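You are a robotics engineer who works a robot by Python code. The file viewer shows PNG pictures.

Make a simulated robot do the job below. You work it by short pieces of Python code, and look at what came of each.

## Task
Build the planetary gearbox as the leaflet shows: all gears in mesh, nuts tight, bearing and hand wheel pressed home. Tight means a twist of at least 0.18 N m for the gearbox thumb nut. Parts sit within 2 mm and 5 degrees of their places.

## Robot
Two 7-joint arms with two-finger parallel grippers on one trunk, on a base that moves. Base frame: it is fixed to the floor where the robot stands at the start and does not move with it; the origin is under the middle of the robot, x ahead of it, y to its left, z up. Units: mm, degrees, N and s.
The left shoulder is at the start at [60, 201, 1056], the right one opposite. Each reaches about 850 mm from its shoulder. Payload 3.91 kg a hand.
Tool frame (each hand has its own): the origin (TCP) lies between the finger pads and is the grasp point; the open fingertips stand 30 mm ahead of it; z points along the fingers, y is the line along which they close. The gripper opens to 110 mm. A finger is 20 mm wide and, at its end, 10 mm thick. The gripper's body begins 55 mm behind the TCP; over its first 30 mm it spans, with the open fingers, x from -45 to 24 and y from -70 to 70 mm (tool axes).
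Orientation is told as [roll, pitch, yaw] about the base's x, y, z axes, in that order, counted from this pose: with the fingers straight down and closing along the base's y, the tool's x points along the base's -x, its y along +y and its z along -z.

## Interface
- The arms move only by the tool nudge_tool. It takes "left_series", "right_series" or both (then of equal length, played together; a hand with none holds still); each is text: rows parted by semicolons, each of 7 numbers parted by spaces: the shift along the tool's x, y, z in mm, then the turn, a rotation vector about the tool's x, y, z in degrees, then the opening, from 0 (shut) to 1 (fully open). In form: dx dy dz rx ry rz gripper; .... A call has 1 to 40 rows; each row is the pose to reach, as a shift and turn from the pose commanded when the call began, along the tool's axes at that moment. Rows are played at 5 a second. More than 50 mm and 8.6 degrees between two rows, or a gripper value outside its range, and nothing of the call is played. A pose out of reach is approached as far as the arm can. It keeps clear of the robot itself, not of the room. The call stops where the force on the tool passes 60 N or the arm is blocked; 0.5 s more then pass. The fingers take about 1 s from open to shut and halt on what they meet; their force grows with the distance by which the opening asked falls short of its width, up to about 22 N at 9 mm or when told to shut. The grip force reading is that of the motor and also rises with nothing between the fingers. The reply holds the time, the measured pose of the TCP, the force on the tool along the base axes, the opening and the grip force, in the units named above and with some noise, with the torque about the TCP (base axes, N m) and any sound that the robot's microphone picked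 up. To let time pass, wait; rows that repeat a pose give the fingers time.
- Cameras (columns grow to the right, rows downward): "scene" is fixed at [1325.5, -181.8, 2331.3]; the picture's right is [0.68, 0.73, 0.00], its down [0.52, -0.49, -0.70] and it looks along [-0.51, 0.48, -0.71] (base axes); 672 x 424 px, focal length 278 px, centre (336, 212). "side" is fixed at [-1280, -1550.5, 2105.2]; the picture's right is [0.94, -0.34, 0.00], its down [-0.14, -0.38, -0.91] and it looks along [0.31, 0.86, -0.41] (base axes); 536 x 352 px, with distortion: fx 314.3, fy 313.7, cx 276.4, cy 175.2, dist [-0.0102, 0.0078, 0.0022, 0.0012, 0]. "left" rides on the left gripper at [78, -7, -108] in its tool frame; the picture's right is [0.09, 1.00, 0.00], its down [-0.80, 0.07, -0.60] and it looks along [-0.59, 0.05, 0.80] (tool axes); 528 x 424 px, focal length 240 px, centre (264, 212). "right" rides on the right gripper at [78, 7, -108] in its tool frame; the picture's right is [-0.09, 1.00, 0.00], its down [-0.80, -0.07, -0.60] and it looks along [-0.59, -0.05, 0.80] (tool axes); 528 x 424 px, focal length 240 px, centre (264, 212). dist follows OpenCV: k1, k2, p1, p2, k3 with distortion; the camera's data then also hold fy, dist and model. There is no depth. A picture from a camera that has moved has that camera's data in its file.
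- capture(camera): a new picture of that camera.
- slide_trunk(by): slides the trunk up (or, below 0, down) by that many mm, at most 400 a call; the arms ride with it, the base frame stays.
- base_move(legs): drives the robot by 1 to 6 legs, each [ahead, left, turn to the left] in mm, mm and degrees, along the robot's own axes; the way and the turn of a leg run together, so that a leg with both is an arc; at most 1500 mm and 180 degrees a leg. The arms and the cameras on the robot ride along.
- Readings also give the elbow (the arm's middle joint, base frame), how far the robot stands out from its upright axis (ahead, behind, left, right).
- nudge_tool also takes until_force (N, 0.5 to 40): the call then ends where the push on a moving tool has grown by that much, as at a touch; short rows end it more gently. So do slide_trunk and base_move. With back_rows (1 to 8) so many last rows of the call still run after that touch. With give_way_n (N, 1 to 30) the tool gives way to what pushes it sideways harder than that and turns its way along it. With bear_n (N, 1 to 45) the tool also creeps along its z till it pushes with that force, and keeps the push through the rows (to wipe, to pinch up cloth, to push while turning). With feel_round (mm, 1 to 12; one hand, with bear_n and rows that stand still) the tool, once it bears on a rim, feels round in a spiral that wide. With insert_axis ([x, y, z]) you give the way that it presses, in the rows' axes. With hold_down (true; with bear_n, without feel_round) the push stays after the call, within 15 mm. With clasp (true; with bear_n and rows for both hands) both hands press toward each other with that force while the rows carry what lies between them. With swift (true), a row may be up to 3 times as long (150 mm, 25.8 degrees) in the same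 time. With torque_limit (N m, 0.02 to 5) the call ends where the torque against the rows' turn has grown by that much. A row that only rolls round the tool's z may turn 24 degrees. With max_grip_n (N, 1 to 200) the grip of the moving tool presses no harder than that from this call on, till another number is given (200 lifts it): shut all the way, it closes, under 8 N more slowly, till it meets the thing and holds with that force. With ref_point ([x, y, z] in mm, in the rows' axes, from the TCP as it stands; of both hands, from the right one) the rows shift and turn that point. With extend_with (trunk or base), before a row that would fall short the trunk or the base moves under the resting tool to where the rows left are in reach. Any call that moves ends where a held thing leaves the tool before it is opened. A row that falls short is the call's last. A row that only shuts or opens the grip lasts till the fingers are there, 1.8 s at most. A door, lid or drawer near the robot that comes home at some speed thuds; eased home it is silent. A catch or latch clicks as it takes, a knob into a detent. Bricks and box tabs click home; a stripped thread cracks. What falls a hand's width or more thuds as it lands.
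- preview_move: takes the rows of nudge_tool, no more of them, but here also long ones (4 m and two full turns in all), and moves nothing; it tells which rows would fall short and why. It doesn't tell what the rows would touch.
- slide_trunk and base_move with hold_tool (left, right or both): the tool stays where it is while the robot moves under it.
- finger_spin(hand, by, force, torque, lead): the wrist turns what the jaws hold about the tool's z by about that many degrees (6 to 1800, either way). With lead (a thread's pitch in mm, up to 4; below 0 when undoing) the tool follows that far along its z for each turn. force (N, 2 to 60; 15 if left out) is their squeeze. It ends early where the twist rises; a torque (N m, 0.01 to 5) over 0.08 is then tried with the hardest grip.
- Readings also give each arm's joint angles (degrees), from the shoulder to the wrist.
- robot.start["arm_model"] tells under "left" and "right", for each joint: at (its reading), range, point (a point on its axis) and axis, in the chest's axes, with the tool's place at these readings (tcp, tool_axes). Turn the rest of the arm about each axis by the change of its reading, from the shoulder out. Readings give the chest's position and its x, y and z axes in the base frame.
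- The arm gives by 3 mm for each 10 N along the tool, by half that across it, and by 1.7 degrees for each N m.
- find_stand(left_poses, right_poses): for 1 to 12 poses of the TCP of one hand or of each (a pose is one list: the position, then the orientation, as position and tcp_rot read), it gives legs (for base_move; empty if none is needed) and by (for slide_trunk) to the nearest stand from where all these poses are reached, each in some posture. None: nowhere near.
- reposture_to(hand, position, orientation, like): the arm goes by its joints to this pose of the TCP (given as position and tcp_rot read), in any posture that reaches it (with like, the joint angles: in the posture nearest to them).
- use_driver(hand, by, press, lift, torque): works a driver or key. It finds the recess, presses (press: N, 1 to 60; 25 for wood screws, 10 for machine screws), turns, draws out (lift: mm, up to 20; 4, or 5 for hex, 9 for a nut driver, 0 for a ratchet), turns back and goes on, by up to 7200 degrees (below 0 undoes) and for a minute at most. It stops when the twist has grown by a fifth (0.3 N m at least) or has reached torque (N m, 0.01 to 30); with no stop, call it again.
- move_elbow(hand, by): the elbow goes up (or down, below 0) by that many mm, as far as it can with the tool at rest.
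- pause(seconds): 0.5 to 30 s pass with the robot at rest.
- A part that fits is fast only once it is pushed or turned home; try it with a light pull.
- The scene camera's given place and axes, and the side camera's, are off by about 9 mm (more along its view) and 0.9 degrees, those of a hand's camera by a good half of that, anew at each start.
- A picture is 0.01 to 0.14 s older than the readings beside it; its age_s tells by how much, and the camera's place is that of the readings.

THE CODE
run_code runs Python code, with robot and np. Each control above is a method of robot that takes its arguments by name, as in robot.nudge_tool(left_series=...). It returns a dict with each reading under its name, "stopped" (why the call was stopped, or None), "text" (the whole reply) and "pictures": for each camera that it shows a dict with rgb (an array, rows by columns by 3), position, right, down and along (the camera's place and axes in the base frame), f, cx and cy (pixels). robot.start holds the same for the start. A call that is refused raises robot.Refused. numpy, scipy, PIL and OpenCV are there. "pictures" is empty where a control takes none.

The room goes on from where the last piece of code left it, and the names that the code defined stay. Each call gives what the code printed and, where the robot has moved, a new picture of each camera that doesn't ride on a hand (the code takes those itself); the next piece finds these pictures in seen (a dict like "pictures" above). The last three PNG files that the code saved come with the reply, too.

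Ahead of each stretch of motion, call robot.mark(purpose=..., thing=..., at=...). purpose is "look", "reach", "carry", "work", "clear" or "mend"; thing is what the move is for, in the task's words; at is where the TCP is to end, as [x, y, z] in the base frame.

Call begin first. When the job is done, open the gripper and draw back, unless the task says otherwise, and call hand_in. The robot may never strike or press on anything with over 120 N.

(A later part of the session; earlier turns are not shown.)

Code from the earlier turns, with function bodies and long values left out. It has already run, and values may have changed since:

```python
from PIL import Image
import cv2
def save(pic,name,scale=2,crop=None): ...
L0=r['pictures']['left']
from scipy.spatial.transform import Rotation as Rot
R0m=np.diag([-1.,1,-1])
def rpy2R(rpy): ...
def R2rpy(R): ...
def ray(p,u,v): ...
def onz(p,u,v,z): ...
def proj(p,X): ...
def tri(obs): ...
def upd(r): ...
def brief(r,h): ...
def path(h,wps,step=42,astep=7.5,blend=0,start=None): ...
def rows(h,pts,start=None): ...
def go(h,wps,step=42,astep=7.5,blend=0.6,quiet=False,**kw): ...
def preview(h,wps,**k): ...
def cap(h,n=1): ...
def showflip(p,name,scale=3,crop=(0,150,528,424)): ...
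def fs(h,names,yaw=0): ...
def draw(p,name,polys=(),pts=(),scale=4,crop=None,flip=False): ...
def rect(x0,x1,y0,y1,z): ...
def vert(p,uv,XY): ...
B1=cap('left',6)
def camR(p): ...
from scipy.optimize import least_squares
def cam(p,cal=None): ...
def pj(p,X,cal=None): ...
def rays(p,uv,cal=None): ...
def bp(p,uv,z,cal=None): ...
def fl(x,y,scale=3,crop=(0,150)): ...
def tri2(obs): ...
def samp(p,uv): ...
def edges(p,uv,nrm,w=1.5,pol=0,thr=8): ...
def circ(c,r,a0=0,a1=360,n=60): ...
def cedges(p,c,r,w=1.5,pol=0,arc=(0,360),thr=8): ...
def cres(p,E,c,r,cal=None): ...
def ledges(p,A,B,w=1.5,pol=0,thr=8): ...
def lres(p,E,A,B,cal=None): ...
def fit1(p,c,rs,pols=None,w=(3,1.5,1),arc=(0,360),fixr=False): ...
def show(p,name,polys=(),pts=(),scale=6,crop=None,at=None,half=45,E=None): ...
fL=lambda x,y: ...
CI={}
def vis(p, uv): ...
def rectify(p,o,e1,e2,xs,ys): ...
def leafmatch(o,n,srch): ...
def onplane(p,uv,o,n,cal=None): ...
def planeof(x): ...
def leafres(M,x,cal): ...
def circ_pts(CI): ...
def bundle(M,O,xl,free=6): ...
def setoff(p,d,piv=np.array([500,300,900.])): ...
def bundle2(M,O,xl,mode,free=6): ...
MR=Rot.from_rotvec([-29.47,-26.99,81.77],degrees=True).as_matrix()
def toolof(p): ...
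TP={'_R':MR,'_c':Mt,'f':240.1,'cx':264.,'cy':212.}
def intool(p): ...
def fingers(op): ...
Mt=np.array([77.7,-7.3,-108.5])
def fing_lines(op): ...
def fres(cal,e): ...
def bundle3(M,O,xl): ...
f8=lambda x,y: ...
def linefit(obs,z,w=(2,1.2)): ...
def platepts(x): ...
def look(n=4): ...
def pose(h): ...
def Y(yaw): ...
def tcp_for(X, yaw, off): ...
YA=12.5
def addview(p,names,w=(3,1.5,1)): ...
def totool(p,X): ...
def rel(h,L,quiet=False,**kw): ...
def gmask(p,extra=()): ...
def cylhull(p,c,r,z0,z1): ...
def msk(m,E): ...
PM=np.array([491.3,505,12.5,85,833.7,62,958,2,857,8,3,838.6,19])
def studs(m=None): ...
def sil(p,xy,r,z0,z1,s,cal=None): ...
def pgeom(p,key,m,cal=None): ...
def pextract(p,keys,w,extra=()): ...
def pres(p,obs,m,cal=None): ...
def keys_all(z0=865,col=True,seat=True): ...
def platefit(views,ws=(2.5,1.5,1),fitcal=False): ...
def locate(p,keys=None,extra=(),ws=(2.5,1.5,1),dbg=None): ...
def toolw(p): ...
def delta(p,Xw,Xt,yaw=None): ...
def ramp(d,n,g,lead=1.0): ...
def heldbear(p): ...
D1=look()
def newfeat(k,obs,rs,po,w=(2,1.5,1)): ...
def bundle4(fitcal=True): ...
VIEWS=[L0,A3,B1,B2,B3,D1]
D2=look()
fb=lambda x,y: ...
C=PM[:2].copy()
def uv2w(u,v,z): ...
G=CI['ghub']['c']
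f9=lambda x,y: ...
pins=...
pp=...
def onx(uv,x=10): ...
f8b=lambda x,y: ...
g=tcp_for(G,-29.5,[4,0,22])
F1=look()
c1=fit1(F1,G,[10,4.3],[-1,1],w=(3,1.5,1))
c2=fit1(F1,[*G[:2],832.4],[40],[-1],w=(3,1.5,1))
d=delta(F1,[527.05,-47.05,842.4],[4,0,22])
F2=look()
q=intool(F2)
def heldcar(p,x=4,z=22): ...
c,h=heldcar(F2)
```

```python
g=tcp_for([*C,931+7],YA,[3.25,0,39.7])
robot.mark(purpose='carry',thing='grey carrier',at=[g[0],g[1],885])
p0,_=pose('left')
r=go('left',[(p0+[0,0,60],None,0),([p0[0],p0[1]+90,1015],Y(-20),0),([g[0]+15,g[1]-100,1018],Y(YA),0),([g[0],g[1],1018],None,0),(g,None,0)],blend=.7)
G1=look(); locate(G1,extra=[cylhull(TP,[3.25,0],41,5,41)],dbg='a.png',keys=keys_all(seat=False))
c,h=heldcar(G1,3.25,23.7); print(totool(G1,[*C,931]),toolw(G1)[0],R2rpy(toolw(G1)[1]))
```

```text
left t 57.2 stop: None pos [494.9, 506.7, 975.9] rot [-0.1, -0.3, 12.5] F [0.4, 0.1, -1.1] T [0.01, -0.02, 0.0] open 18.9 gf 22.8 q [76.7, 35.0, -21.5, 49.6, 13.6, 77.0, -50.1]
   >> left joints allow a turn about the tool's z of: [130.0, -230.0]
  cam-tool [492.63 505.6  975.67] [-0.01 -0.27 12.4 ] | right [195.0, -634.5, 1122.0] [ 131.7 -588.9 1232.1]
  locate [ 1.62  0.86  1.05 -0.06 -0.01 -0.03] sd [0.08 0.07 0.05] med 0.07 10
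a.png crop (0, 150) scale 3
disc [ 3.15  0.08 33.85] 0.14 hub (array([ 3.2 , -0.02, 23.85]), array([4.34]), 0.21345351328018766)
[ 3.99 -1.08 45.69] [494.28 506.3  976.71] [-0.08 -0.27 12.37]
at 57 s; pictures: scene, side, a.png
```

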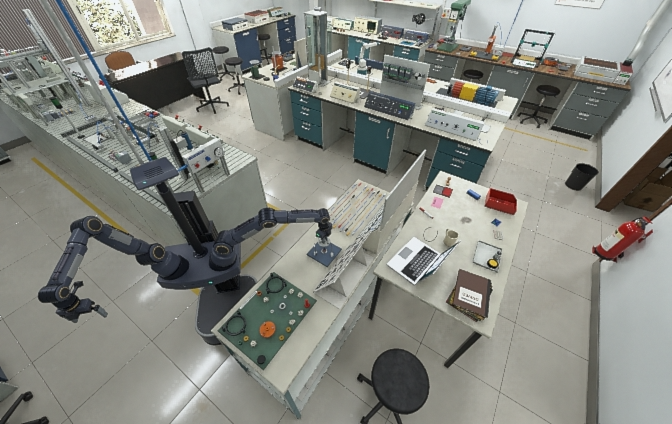

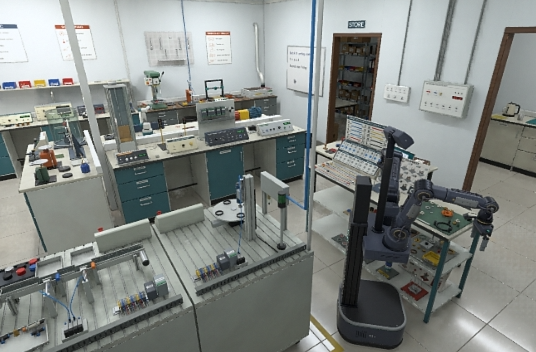

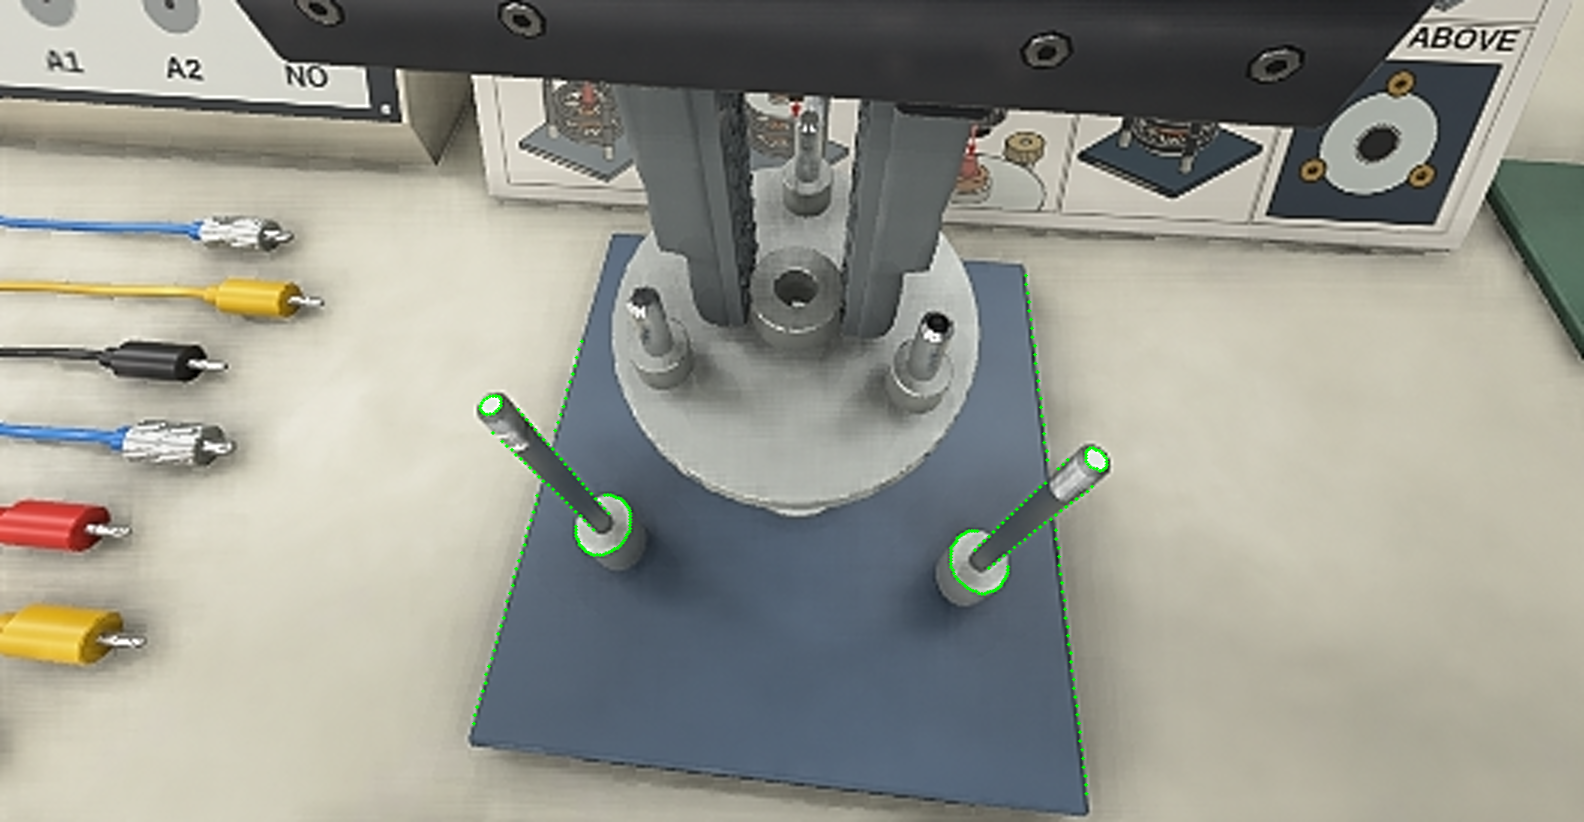

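```python
def descend(p,Xw,Xt,depths,g=0,yaw=None,**kw):
    """put tool point Xt above world xy Xw, then go straight down by depths (mm from the present height)"""
    t,R=toolw(p); Rn=Y(R2rpy(R)[2] if yaw is None else yaw); z0=(t+R@np.array(Xt,float))[2]; L=[]
    rv=Rot.from_matrix(R.T@Rn).as_rotvec(degrees=True); rv[:2]*=.5; Rn=R@Rot.from_rotvec(rv,degrees=True).as_matrix()
    for dz in depths:
        tn=np.array([Xw[0],Xw[1],z0-dz])-Rn@np.array(Xt,float); L.append((*(R.T@(tn-t)),*rv,g))
    print('  first',np.array(L[0]),'last',np.array(L[-1])); return rel('left',L,**kw)
r=descend(G1,C,[3.2,0,39.8],[1.5,3,5,7,9,12,16]+list(range(21,87,5))+[89,91,93,95,97],until_force=5)
G2=look(); locate(G2,extra=[cylhull(TP,[3.25,0],41,5,41)],dbg='a.png',keys=keys_all(seat=False))
c,h=heldcar(G2,3.25,23.7); print(totool(G2,[*C,845.3]),toolw(G2)[0],R2rpy(toolw(G2)[1]))
```

```text
first [ 0.68 -1.11  1.51 -0.04  0.14 -0.    0.  ] last [ 1.13 -0.98 97.   -0.04  0.14 -0.    0.  ]
left t 62.7 stop: stopped in row 25 (left hand): the force on the tool changed by as much as was asked; the commanded pose now lies on the row's line, as far along as the tool got pos [494.1, 505.2, 884.8] rot [0.0, -0.2, 12.5] F [-1.5, 2.4, -0.4] T [0.04, 0.05, -0.01] open 18.9 gf 21.9 q [77.0, 41.2, -20.2, 55.3, 14.7, 65.2, -51.1]
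   >> left joints allow a turn about the tool's z of: [130.0, -240.0]
   >> stopped in row 25 (left hand): the force on the tool changed by as much as was asked; the commanded pose now lies on the row's line, as far along as the tool got
  cam-tool [493.2  505.09 884.52] [ 0.12 -0.23 12.37] | right [194.8, -634.4, 1122.1] [ 131.5 -588.8 1232.1]
  locate [ 0.95 -0.78  1.15 -0.08 -0.03 -0.01] sd [0.03 0.05 0.01] med 0.04 10
a.png crop (0, 150) scale 3
disc [ 3.19  0.07 33.74] 0.15 hub (array([ 2.65, -0.27, 23.74]), array([4.97]), 0.21337676800308567)
[ 3.4   0.91 40.36] [494.21 504.15 885.68] [ 0.04 -0.23 12.36]
at 63 s; pictures: scene, side, a.png
```

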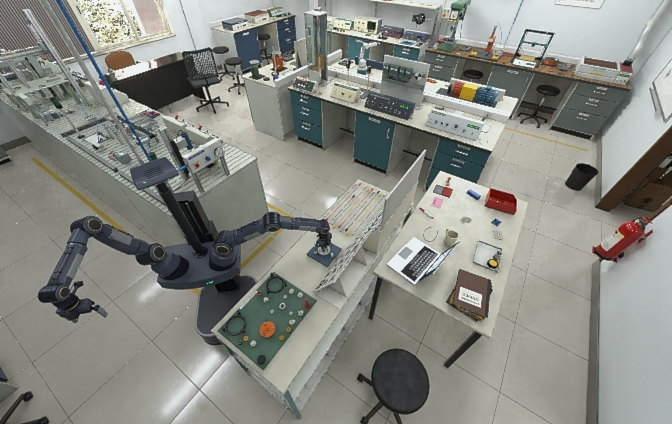

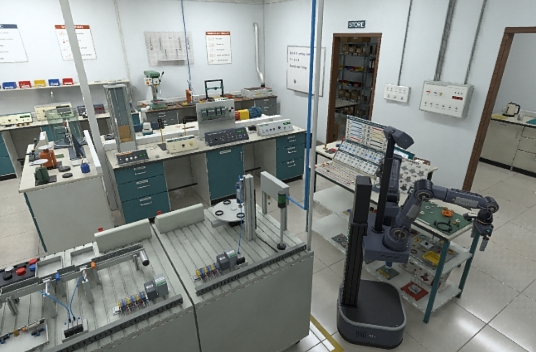

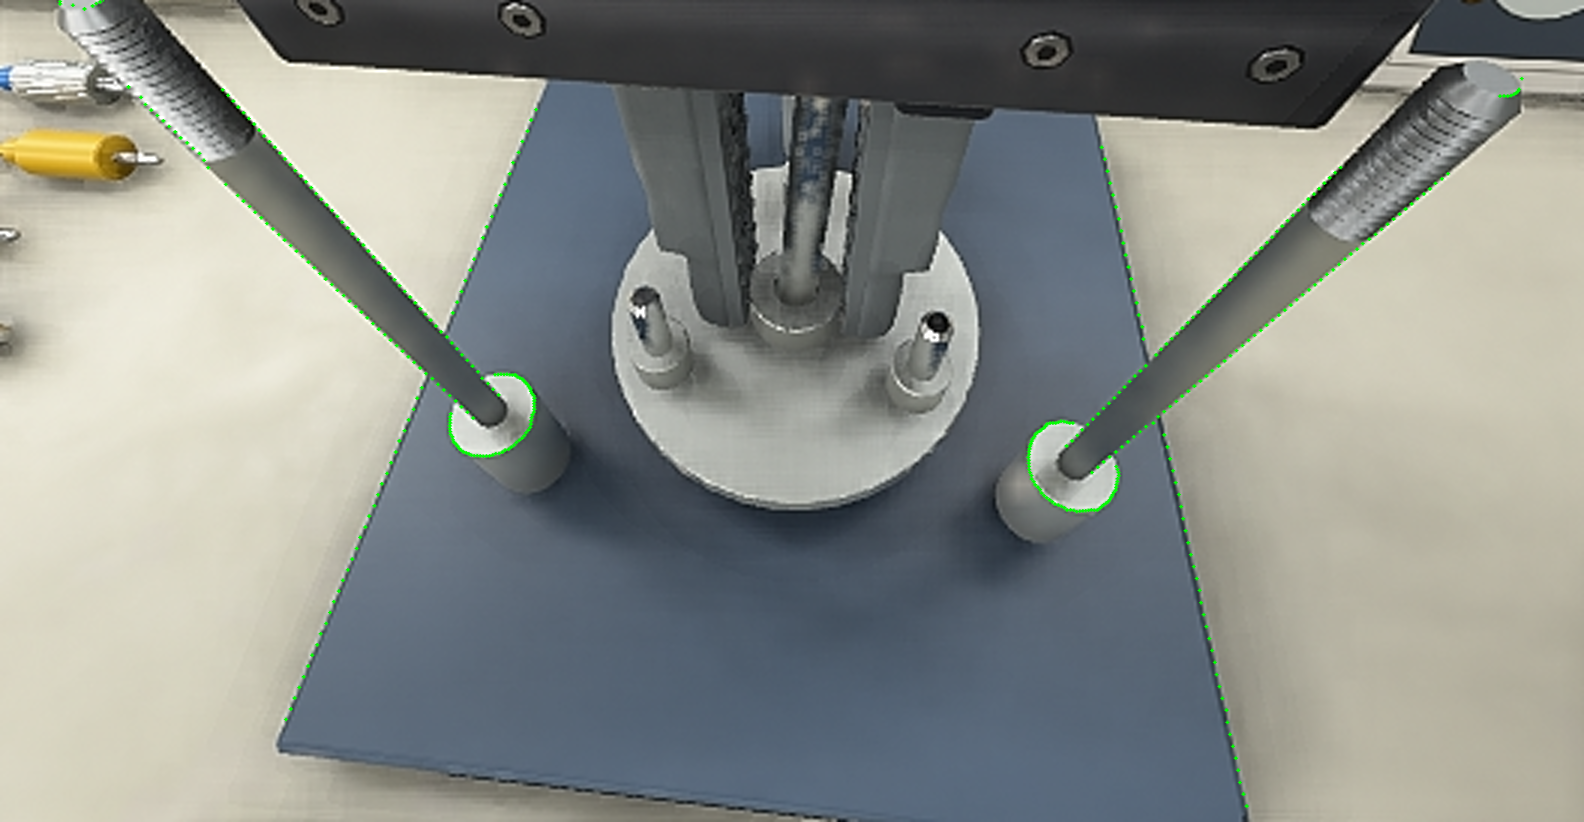

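```python
VIEWS.append(F1); addview(F1,['ghub','pl1','eye2','eye3','boss','eye1'])
addview(D2,['legB0'])
newfeat('legB1',[(F1,fl(1196,344)),(F1,fl(1196,344))][:1]+[(F1,fl(1196,344))],[3.4],[1]) if False else None
bundle4(False)
zB=CI['legB0']['c'][2]
LB=[CI['legB0']['c'],fit1(F1,bp(F1,fl(1196,344),zB),[3.5],[1])[0],fit1(F1,bp(F1,fl(1433,121),zB),[3.5],[1])[0]]
print(LB,np.mean(LB,0),[np.linalg.norm(l-np.mean(LB,0)) for l in LB])
for z in (855,863.2,870):
    LA=[fit1(L0,bp(L0,fL(*q),z),[3.3],[1],w=(1.5,1))[0] for q in ((421,836),(937,1020),(656,1383))]
    print(z,np.mean(LA,0),[np.linalg.norm(l-np.mean(LA,0)).round(2) for l in LA])
LA=[fit1(L0,bp(L0,fL(*q),zB),[3.3],[1],w=(1.5,1))[0] for q in ((421,836),(937,1020),(656,1383))]
cA=np.mean(LA,0); cB=np.mean(LB,0); print([np.degrees(np.arctan2(*(l-cA)[1::-1])) for l in LA],[np.degrees(np.arctan2(*(l-cB)[1::-1])) for l in LB])
def ringpolys(c,L,z0=826.3,h=12,ro=54):
    P=[circ([*c[:2],z0],ro),circ([*c[:2],z0+h],ro),circ([*c[:2],z0+h],48.3)]
    for l in L: P+=[circ([*l[:2],z0+36.9],8),circ([*l[:2],z0],8)]
    return P
show(L0,'a.png',ringpolys(cA,LA),at=cA-[0,0,20],half=(60,60),scale=8)
show(F1,'b.png',ringpolys(cB,LB),at=cB-[0,0,20],half=(95,65),scale=8)
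show(D2,'c.png',ringpolys(cB,LB),crop=(60,270,280,424),scale=7);
```

```text
ghub [ 0.   -0.11  0.  ] [4.35] 0.1
  pl1 [-0.12 -0.05  0.  ] [3.23] 0.08
  eye2 [-0.1   0.07  0.  ] [8.9  3.42] 0.11
  eye3 [-0.17 -0.18  0.  ] [8.89 3.42] 0.12
  boss [-0.22 -0.09  0.  ] [16.98 11.11] 0.26
  eye1 [0.19 0.16 0.  ] [8.96 3.28] 0.13
  legB0 [ 0.04 -0.03  0.  ] [3.48] 0.1
cal [0.05 0.21 0.01 0.89 2.91 0.18] cost 0.1199241161115345 
 off [[-0.05  0.08  0.42  0.06 -0.06  0.01]
 [ 0.16 -0.54  0.33 -0.   -0.03 -0.05]
 [ 0.15 -0.04  0.06  0.02  0.03 -0.02]]
{'bear': ([770.4, -86.8, 838.1], 0.01), 'nut1': ([746.3, 24.1, 841.2], 0.08), 'nut2': ([757.0, -27.0, 840.8], 0.06), 'pl4': ([718.3, 130.6, 845.9], 0.02), 'pl5': ([725.7, 64.2, 845.9], 0.05), 'pl6': ([678.6, -150.5, 845.9], 0.05), 'pl3': ([628.2, 195.3, 846.4], 0.04), 'eye1': ([678.8, 90.1, 831.1], 0.05), 'eye2': ([598.2, 18.9, 831.3], 0.1), 'boss': ([617.9, 77.7, 841.1], 0.05), 'ohub': ([674.2, -57.2, 863.1], 0.06), 'seat': ([491.6, 505.5, 836.2], 0.01), 'nut3': ([632.9, -164.6, 841.4], 0.07), 'ghub': ([527.2, -47.1, 842.4], 0.04), 'pl1': ([517.6, 32.0, 846.4], 0.08), 'eye3': ([576.8, 124.2, 831.3], 0.06), 'legB0': ([590.3, -155.3, 863.2], 0.03)}
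[array([ 590.32, -155.31,  863.2 ]), array([ 487.54, -123.46,  863.2 ]), array([ 511.28, -228.22,  863.2 ])] [ 529.71 -169.    863.2 ] [np.float64(62.130452585421644), np.float64(62.066672771545825), np.float64(62.021330536275435)]
855 [474.69 122.58 855.  ] [np.float64(63.19), np.float64(63.41), np.float64(63.3)]
863.2 [472.41 127.21 863.2 ] [np.float64(61.88), np.float64(62.1), np.float64(61.97)]
870 [470.52 131.05 870.  ] [np.float64(60.8), np.float64(60.98), np.float64(60.85)]
[np.float64(42.95731871513358), np.float64(-77.06321553657561), np.float64(162.7715490750443)] [np.float64(12.721872902999086), np.float64(132.80416477602395), np.float64(-107.28802876952096)]
a.png crop (348, 260) scale 8
b.png crop (299, 147) scale 8
c.png crop (60, 270) scale 7
at 63 s; pictures: a.png, b.png, c.png
```

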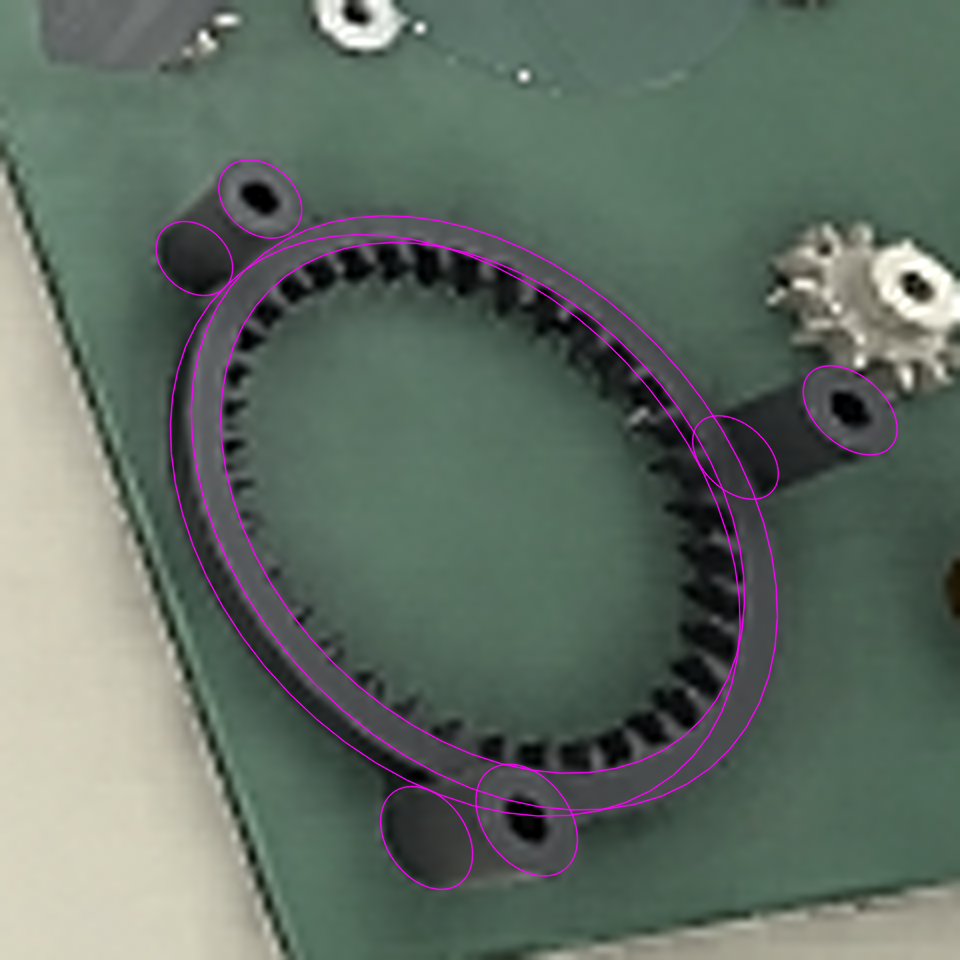

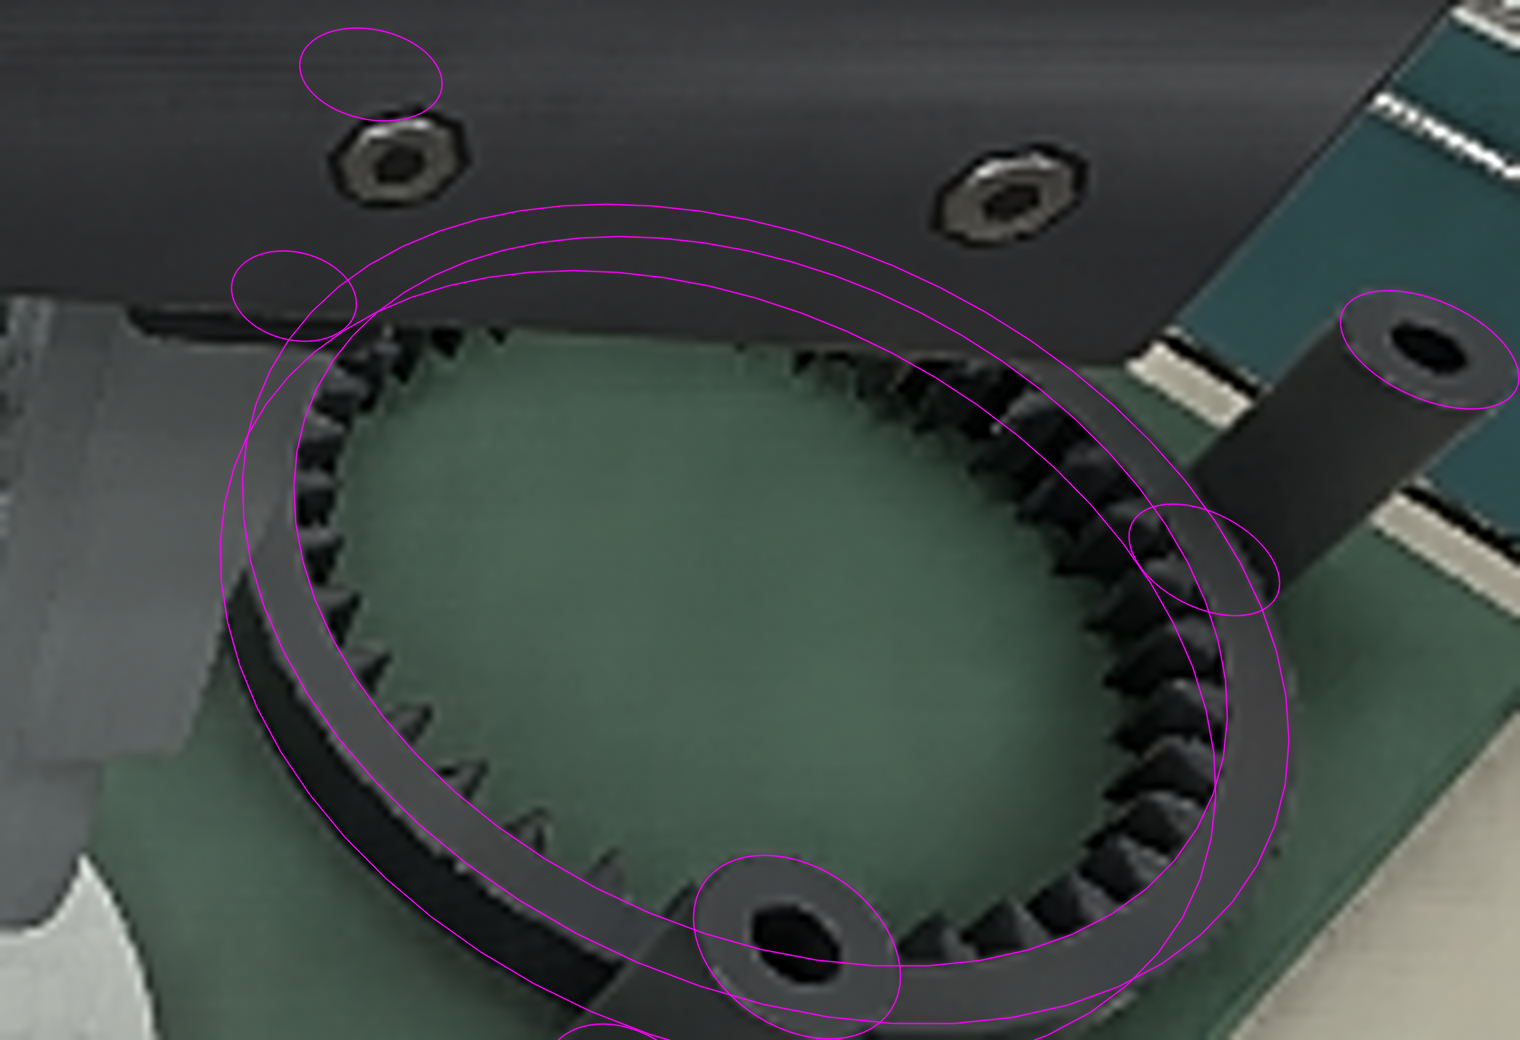

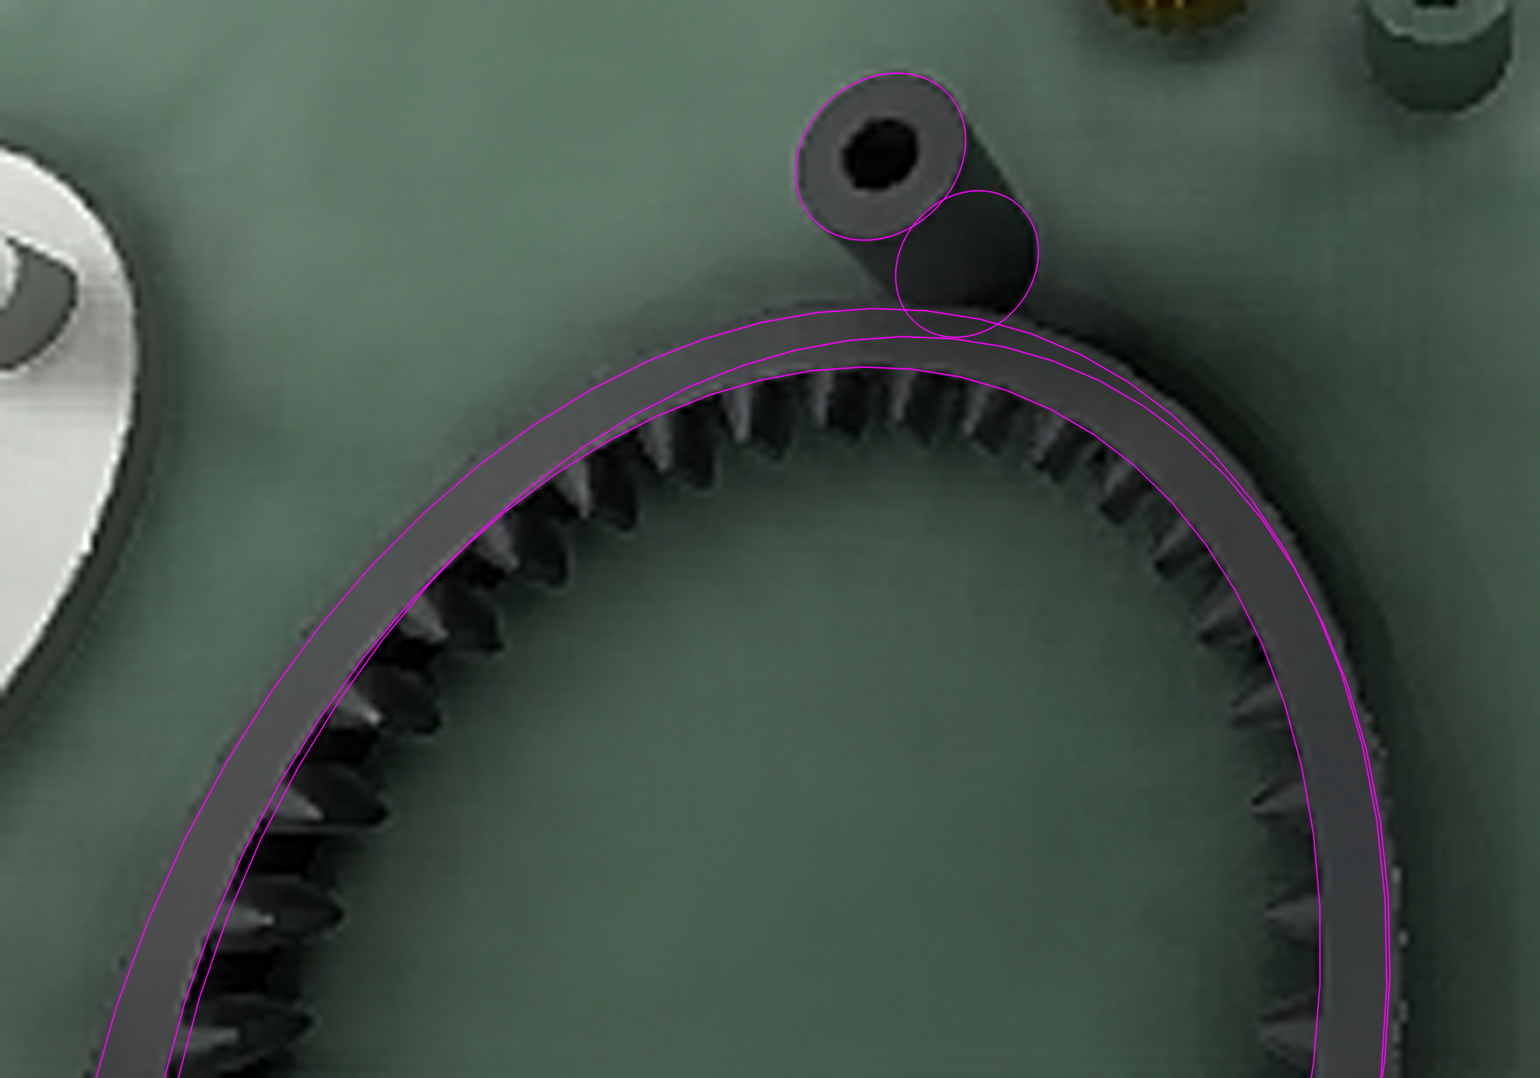

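```python
robot.mark(purpose='clear',thing='grey carrier',at=[494,505,1000])
r=rel('left',[(0,.6,0,0,.25)],quiet=True)
legA=LA[1]; YR=-11.5
g=tcp_for(legA,YR,[0,0,12]); print(g)
robot.mark(purpose='reach',thing='ring gear',at=g.tolist())
p0,_=pose('left')
r=go('left',[([p0[0],p0[1],1005],Y(YA),.27),(uv2w(0,-130,1005),Y(8),.27),(g+[0,25,90],Y(YR),.27),(g+[0,0,65],None,.27),(g+[0,0,28],None,.27)],blend=.6)
H1=look(); show(H1,'a.png',ringpolys(cA,LA,ro=54.8),scale=3);
```

```text
[486.31  66.68 875.2 ]
left t 67.2 stop: None pos [484.1, 67.1, 904.6] rot [-0.1, 0.0, -11.6] F [0.0, 0.1, -0.1] T [-0.02, -0.04, -0.03] open 29.4 gf 0.0 q [27.4, 11.6, -7.0, 122.0, -25.1, 37.6, 3.6]
   >> left joints allow a turn about the tool's z of: [190.0, -250.0]
  cam-tool [482.31  65.2  904.11] [ -0.08  -0.09 -11.63] | right [194.3, -636.8, 1123.4] [ 130.6 -590.1 1231.2]
a.png crop (0, 150) scale 3
at 67 s; pictures: scene, side, a.png
```

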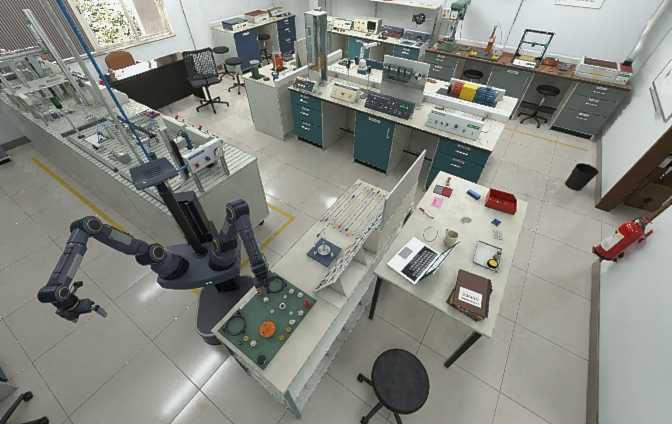

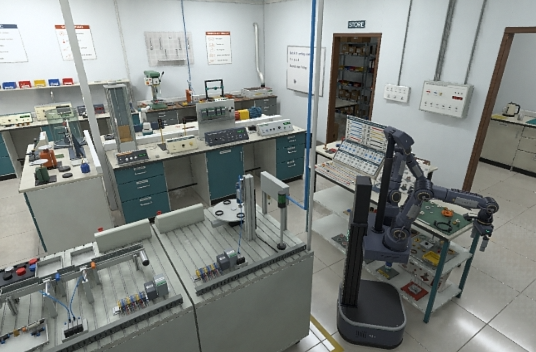

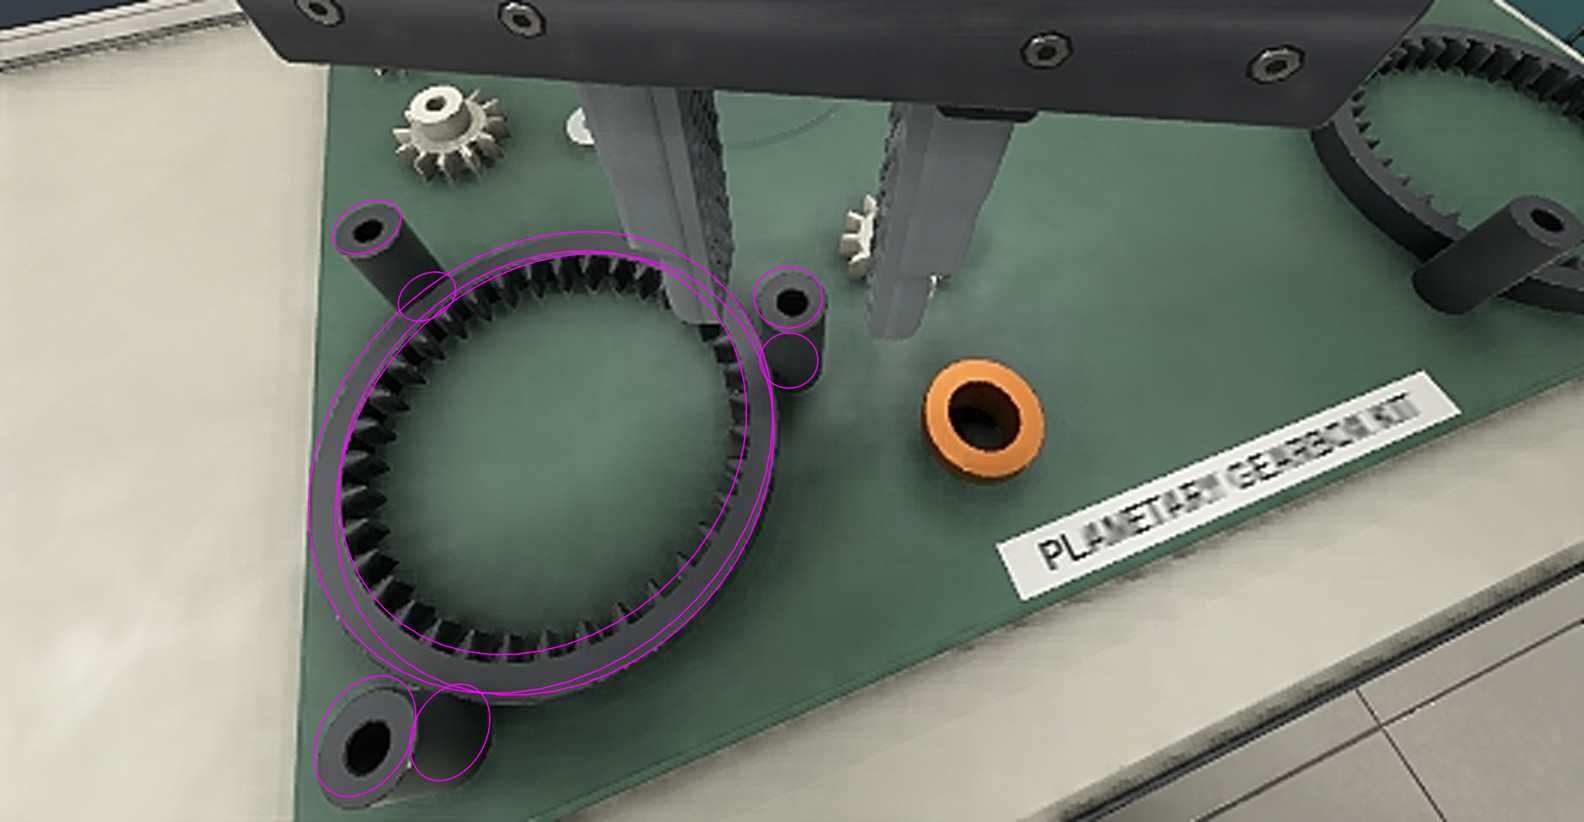

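```python
def objview(p,x,frame='tool'):
    """pseudo picture whose world is the object's frame; x=(pos3, rotvec3 deg) of the object in the tool (z flipped up) or world frame"""
    Ro=Rot.from_euler('xyz',x[3:6],degrees=True).as_matrix()
    if frame=='tool': Ro=R0m@Ro; Rg,cg=MR,Mt
    else: cam(p); Rg,cg=p['_R'],p['_c']
    if '_sp' not in p: samp(p,np.zeros((1,2)))
    return {'_R':Ro.T@Rg,'_c':Ro.T@(cg-x[:3]),'f':240.1,'cx':264.,'cy':212.,'rgb':p['rgb'],'rgbf':p['rgbf'],'_sp':p['_sp']}
def fitobj(p,x,model,frame='tool',ws=(3,2,1.2),prior=(3,3,3,1,1,3),extra=(),thr=6,usemask=True):
    x0=np.array(x,float); x=x0.copy(); m=gmask(p,extra)
    for w in ws:
        q=objview(p,x,frame); ob=[]
        for c,r,pol,arc in model:
            E=cedges(q,np.array(c,float),r,min(w,max(1.,r*.6)),pol,arc,thr); E=msk(m,E) if usemask else E
            if len(E)>=5: ob.append((np.array(c,float),r,E))
        def F(x):
            q=objview(p,x,frame); return np.concatenate([cres(q,E,c,r)*min(1,np.sqrt(20/len(E))) for c,r,E in ob]+[(x-x0)/np.array(prior)*.2])
        s=least_squares(F,x,loss='cauchy',f_scale=.3); x=s.x
    q=objview(p,x,frame); print('  obj',x,'sd',np.sqrt(np.diag(np.linalg.inv(s.jac.T@s.jac)))*.2,'res',[(len(E),round(float(np.median(cres(q,E,c,r))),2)) for c,r,E in ob])
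    return x,q,np.vstack([E for c,r,E in ob])
def pol2(r,a,z): return [r*np.cos(np.radians(a)),r*np.sin(np.radians(a)),z]
FULL=(0,360)
RING=[(pol2(62,a,37),3.48,1,FULL) for a in (0,120,240)]+[(pol2(62,a,37),8,0,FULL) for a in (0,120,240)]+[([0,0,12],48.4,1,FULL)]
def mpolys(model): return [circ(c,r,*arc) for c,r,_,arc in model]
xw,q,E=fitobj(H1,[471.3,126.2,826.3,0,0,-77],RING,'world',prior=(3,3,1,.1,.1,3),ws=(4,3,2,1.2))
show(q,'a.png',mpolys(RING),crop=(90,200,300,424),scale=5,E=E)
def topview(q,z,half=60,s=8,c=(0,0)):
    a=np.arange(-half,half,1/s); X=np.stack(list(np.meshgrid(c[0]+a,c[1]-a))+[np.full((len(a),len(a)),z)],-1)
    return np.clip(samp(q,pj(q,X)),0,255).astype(np.uint8)
im=topview(q,11.5,72,7); im=np.clip(im*1.8,0,255).astype(np.uint8)
for k in range(36):
    a=np.radians(k*10); P=[(int((72+r*np.cos(a))*7),int((72-r*np.sin(a))*7)) for r in (49,53)]; cv2.line(im,P[0],P[1],(255,0,255),1)
Image.fromarray(im).save('b.png')
```

```text
obj [470.74 126.11 826.58   0.14  -0.49 -77.23] sd [0.05 0.04 0.06 0.07 0.1  0.04] res [(29, 0.17), (27, -0.13), (50, 0.21), (65, -0.13), (63, -0.1), (117, -0.22), (103, -0.26)]
a.png crop (90, 200) scale 5
at 67 s; pictures: a.png, b.png
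```

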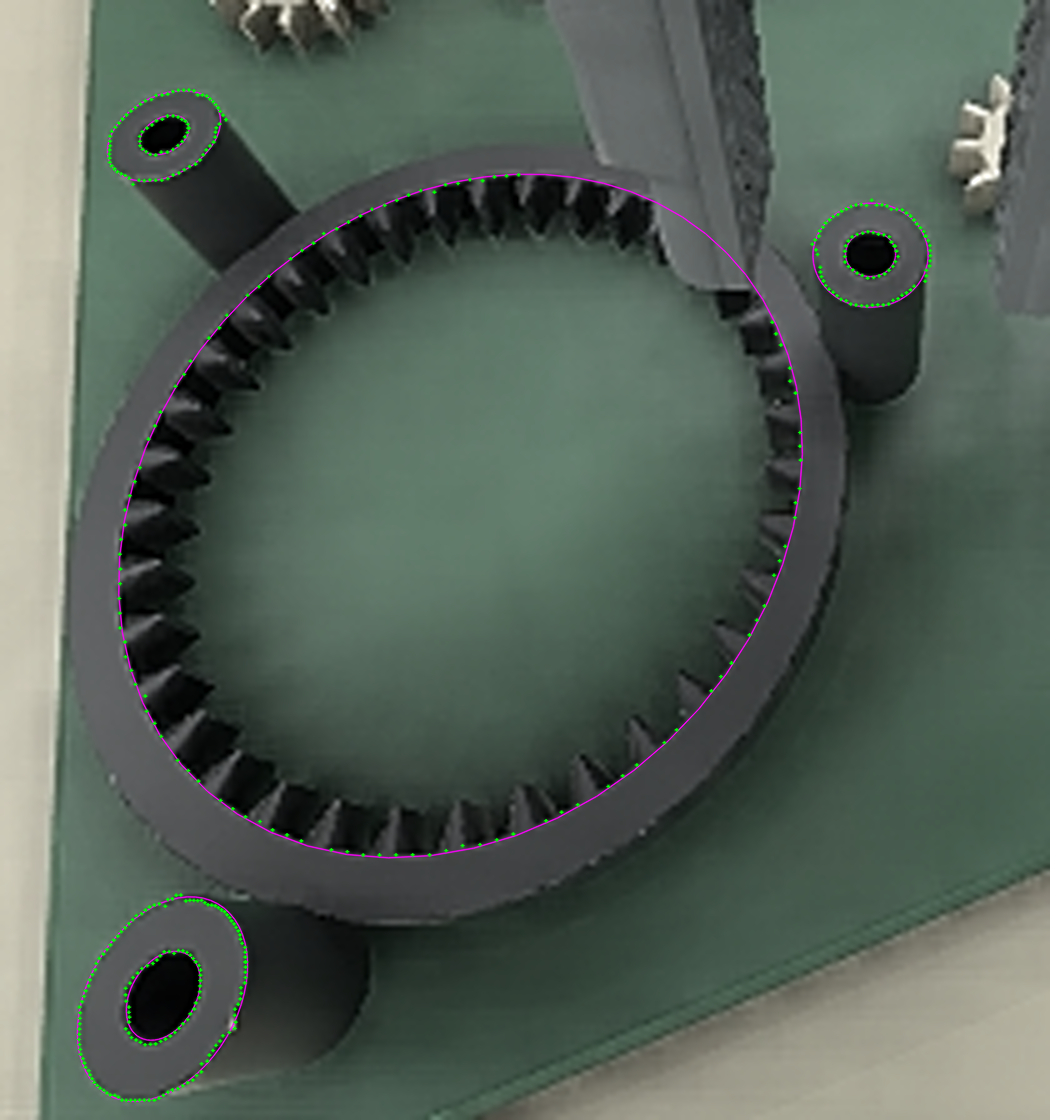

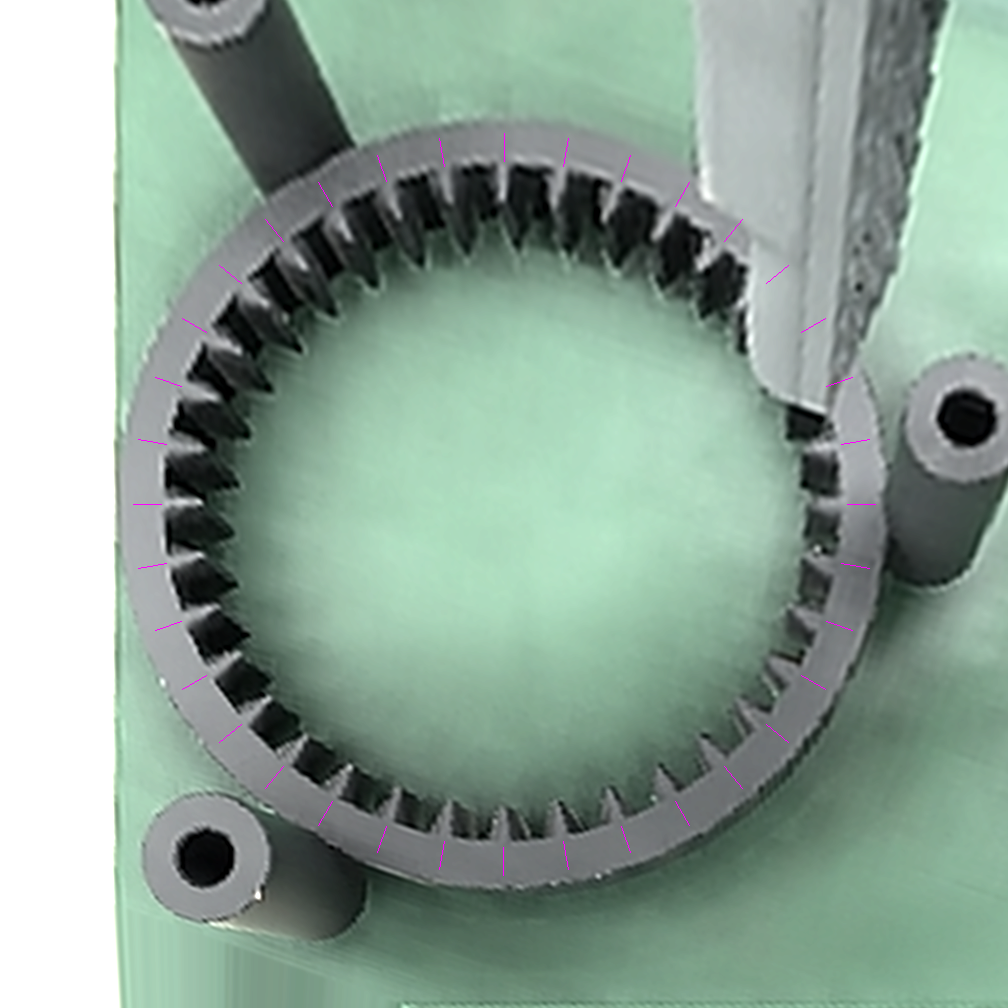

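```python
leg=fit1(H1,[484.45,65.64,863.3],[3.5,8],[1,0],w=(1.5,1))[0]; print(leg,totool(H1,leg))
d=delta(H1,leg,[0,0,12]); print(d)
r=rel('left',ramp(d,3,.24,.4)+[(*d,.21),(*d,0)])
H2=look()
def ringinit(ang,z=12):
    # held leg on the tool axis; ang = direction of the leg from the ring centre in the flipped tool frame
    v=R0m@np.array(pol2(62,ang,37)); return np.array([-v[0],-v[1],z+37,0,0,ang])
xr,q,E=fitobj(H2,ringinit(-77.23+11.6),RING,ws=(4,3,2,1.2))
show(q,'a.png',mpolys(RING),scale=3,E=E);
```

```text
[484.73  65.73 863.3 ] [-2.21  1.06 40.81]
[-2.23  1.05 28.81 -0.08  0.09 -0.  ]
left t 69.8 stop: None pos [487.0, 67.8, 875.6] rot [-0.1, 0.1, -11.5] F [0.0, -0.8, 2.3] T [0.12, -0.09, -0.06] open 15.0 gf 21.9 q [28.4, 16.8, -8.1, 121.7, -26.2, 32.4, 4.2]
   >> left joints allow a turn about the tool's z of: [210.0, -250.0]
  cam-tool [488.12  67.1  876.53] [ -0.07   0.12 -11.63] | right [194.4, -637.0, 1123.3] [ 130.8 -590.3 1231.1]
  obj [ 26.67  56.29  48.62   0.27  -0.34 -65.54] sd [0.04 0.04 0.05 0.05 0.08 0.04] res [(32, 0.01), (31, -0.14), (53, 0.52), (27, -0.11), (68, -0.05), (92, -0.36), (98, -0.2)]
a.png crop (0, 150) scale 3
at 70 s; pictures: scene, side, a.png
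```

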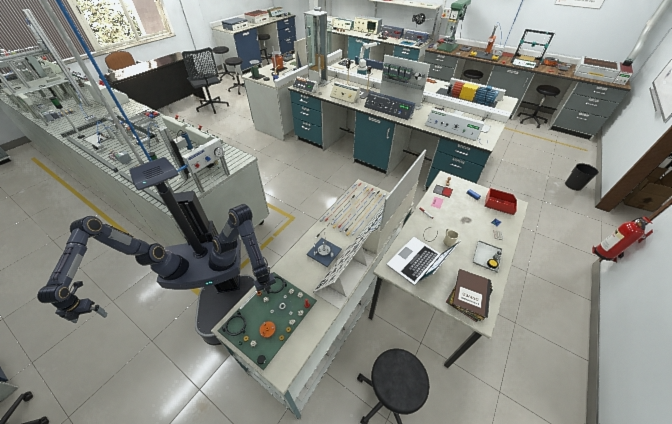

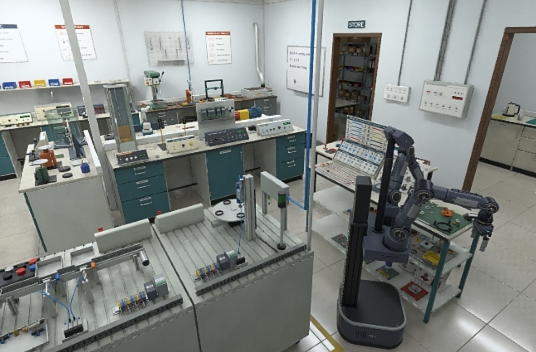

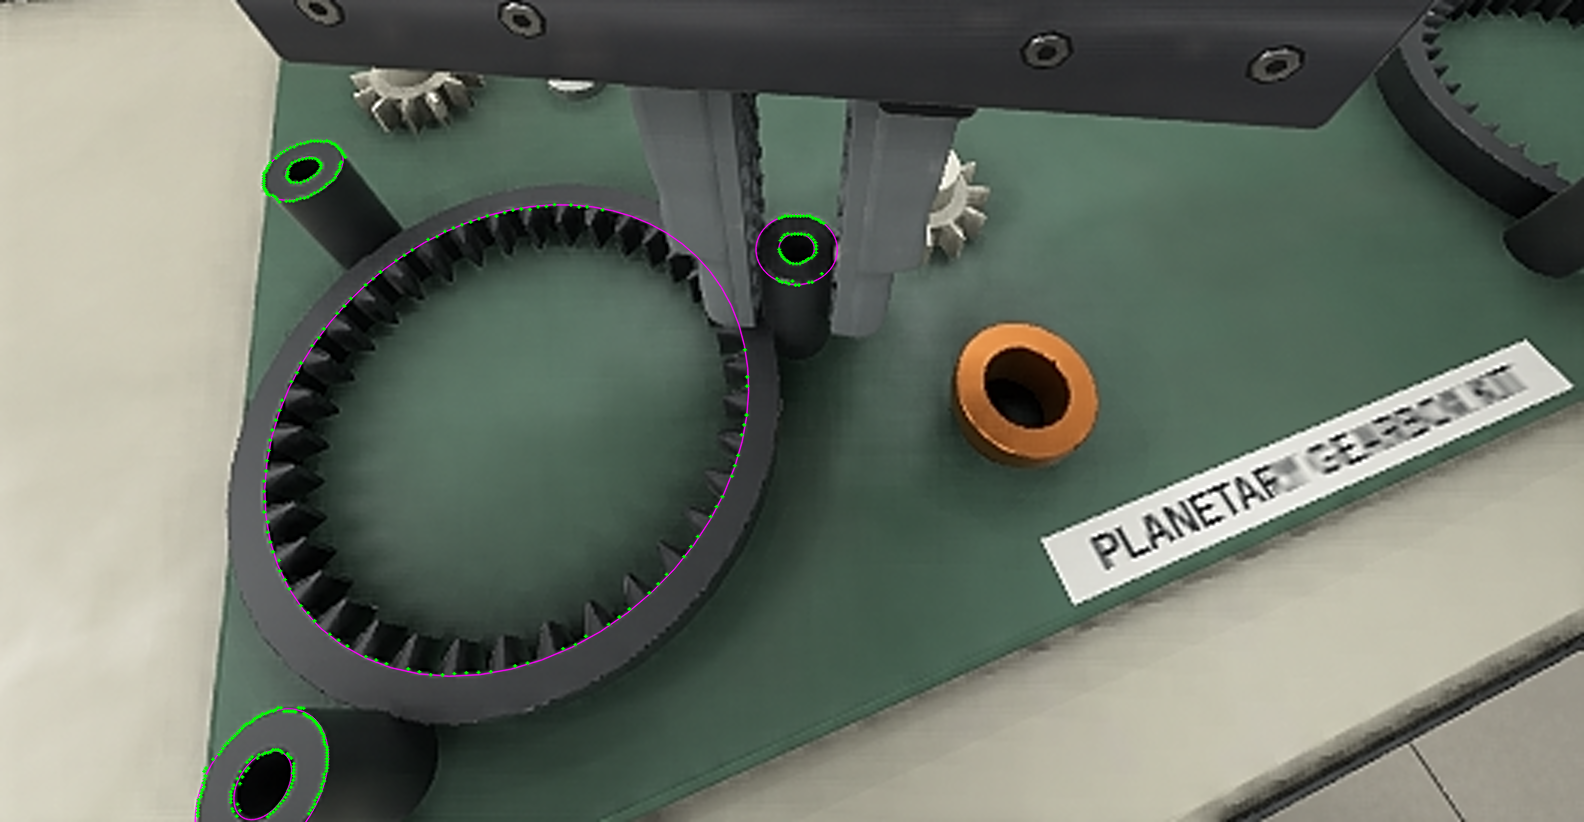

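```python
yaw=PM[2]-120-xr[5]; g=tcp_for([*C,958.4+9],yaw,xr[:3]); print(yaw,g)
robot.mark(purpose='carry',thing='ring gear',at=[g[0],g[1],909.5])
p0,_=pose('left')
r=go('left',[(p0+[0,0,25],None,0),(p0+[0,5,75],None,0),([p0[0]-5,p0[1]+120,1035],Y(-25),0),([g[0],g[1]-30,1035],Y(yaw),0),(g,None,0)],blend=.7,step=38)
H3=look()
xr,q,E=fitobj(H3,xr,RING,ws=(4,3,2,1.2))
def ringmask(q):
    H=[cylhull(q,pol2(62,a,0),8.5,0,37) for a in (0,120,240)]
    for a in range(0,360,15): H.append(pj(q,[pol2(r,b,z) for r in (42,55.5) for b in (a,a+15) for z in (0,12)]))
    return H
locate(H3,extra=ringmask(q),keys=keys_all(seat=False)+[('edge',2)],dbg='b.png')
show(q,'a.png',mpolys(RING),scale=3,E=E);
```

```text
-41.98266274437373 [ 473.01  444.69 1016.02]
left t 73.5 stop: None pos [473.4, 444.4, 1014.9] rot [0.0, -0.1, -42.0] F [0.3, 0.5, -0.8] T [-0.03, 0.02, 0.02] open 15.0 gf 21.9 q [64.3, 21.7, -30.4, 67.9, 11.8, 73.0, -103.8]
   >> left joints allow a turn about the tool's z of: [70.0, -300.0]
  cam-tool [ 470.93  443.38 1014.47] [  0.    -0.05 -42.09] | right [195.1, -635.1, 1121.5] [ 132.4 -589.5 1232.7]
  obj [ 26.69  56.25  48.76   0.21  -0.18 -65.39] sd [0.04 0.04 0.05 0.05 0.08 0.03] res [(33, 0.12), (31, -0.14), (50, -0.01), (28, -0.16), (70, -0.0), (89, -0.09), (92, -0.09)]
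  locate [ 1.06  0.54  1.14 -0.08 -0.12  0.1 ] sd [0.18 0.24 0.15] med 0.06 11
b.png crop (0, 150) scale 3
a.png crop (0, 150) scale 3
at 74 s; pictures: scene, side, b.png, a.png
```

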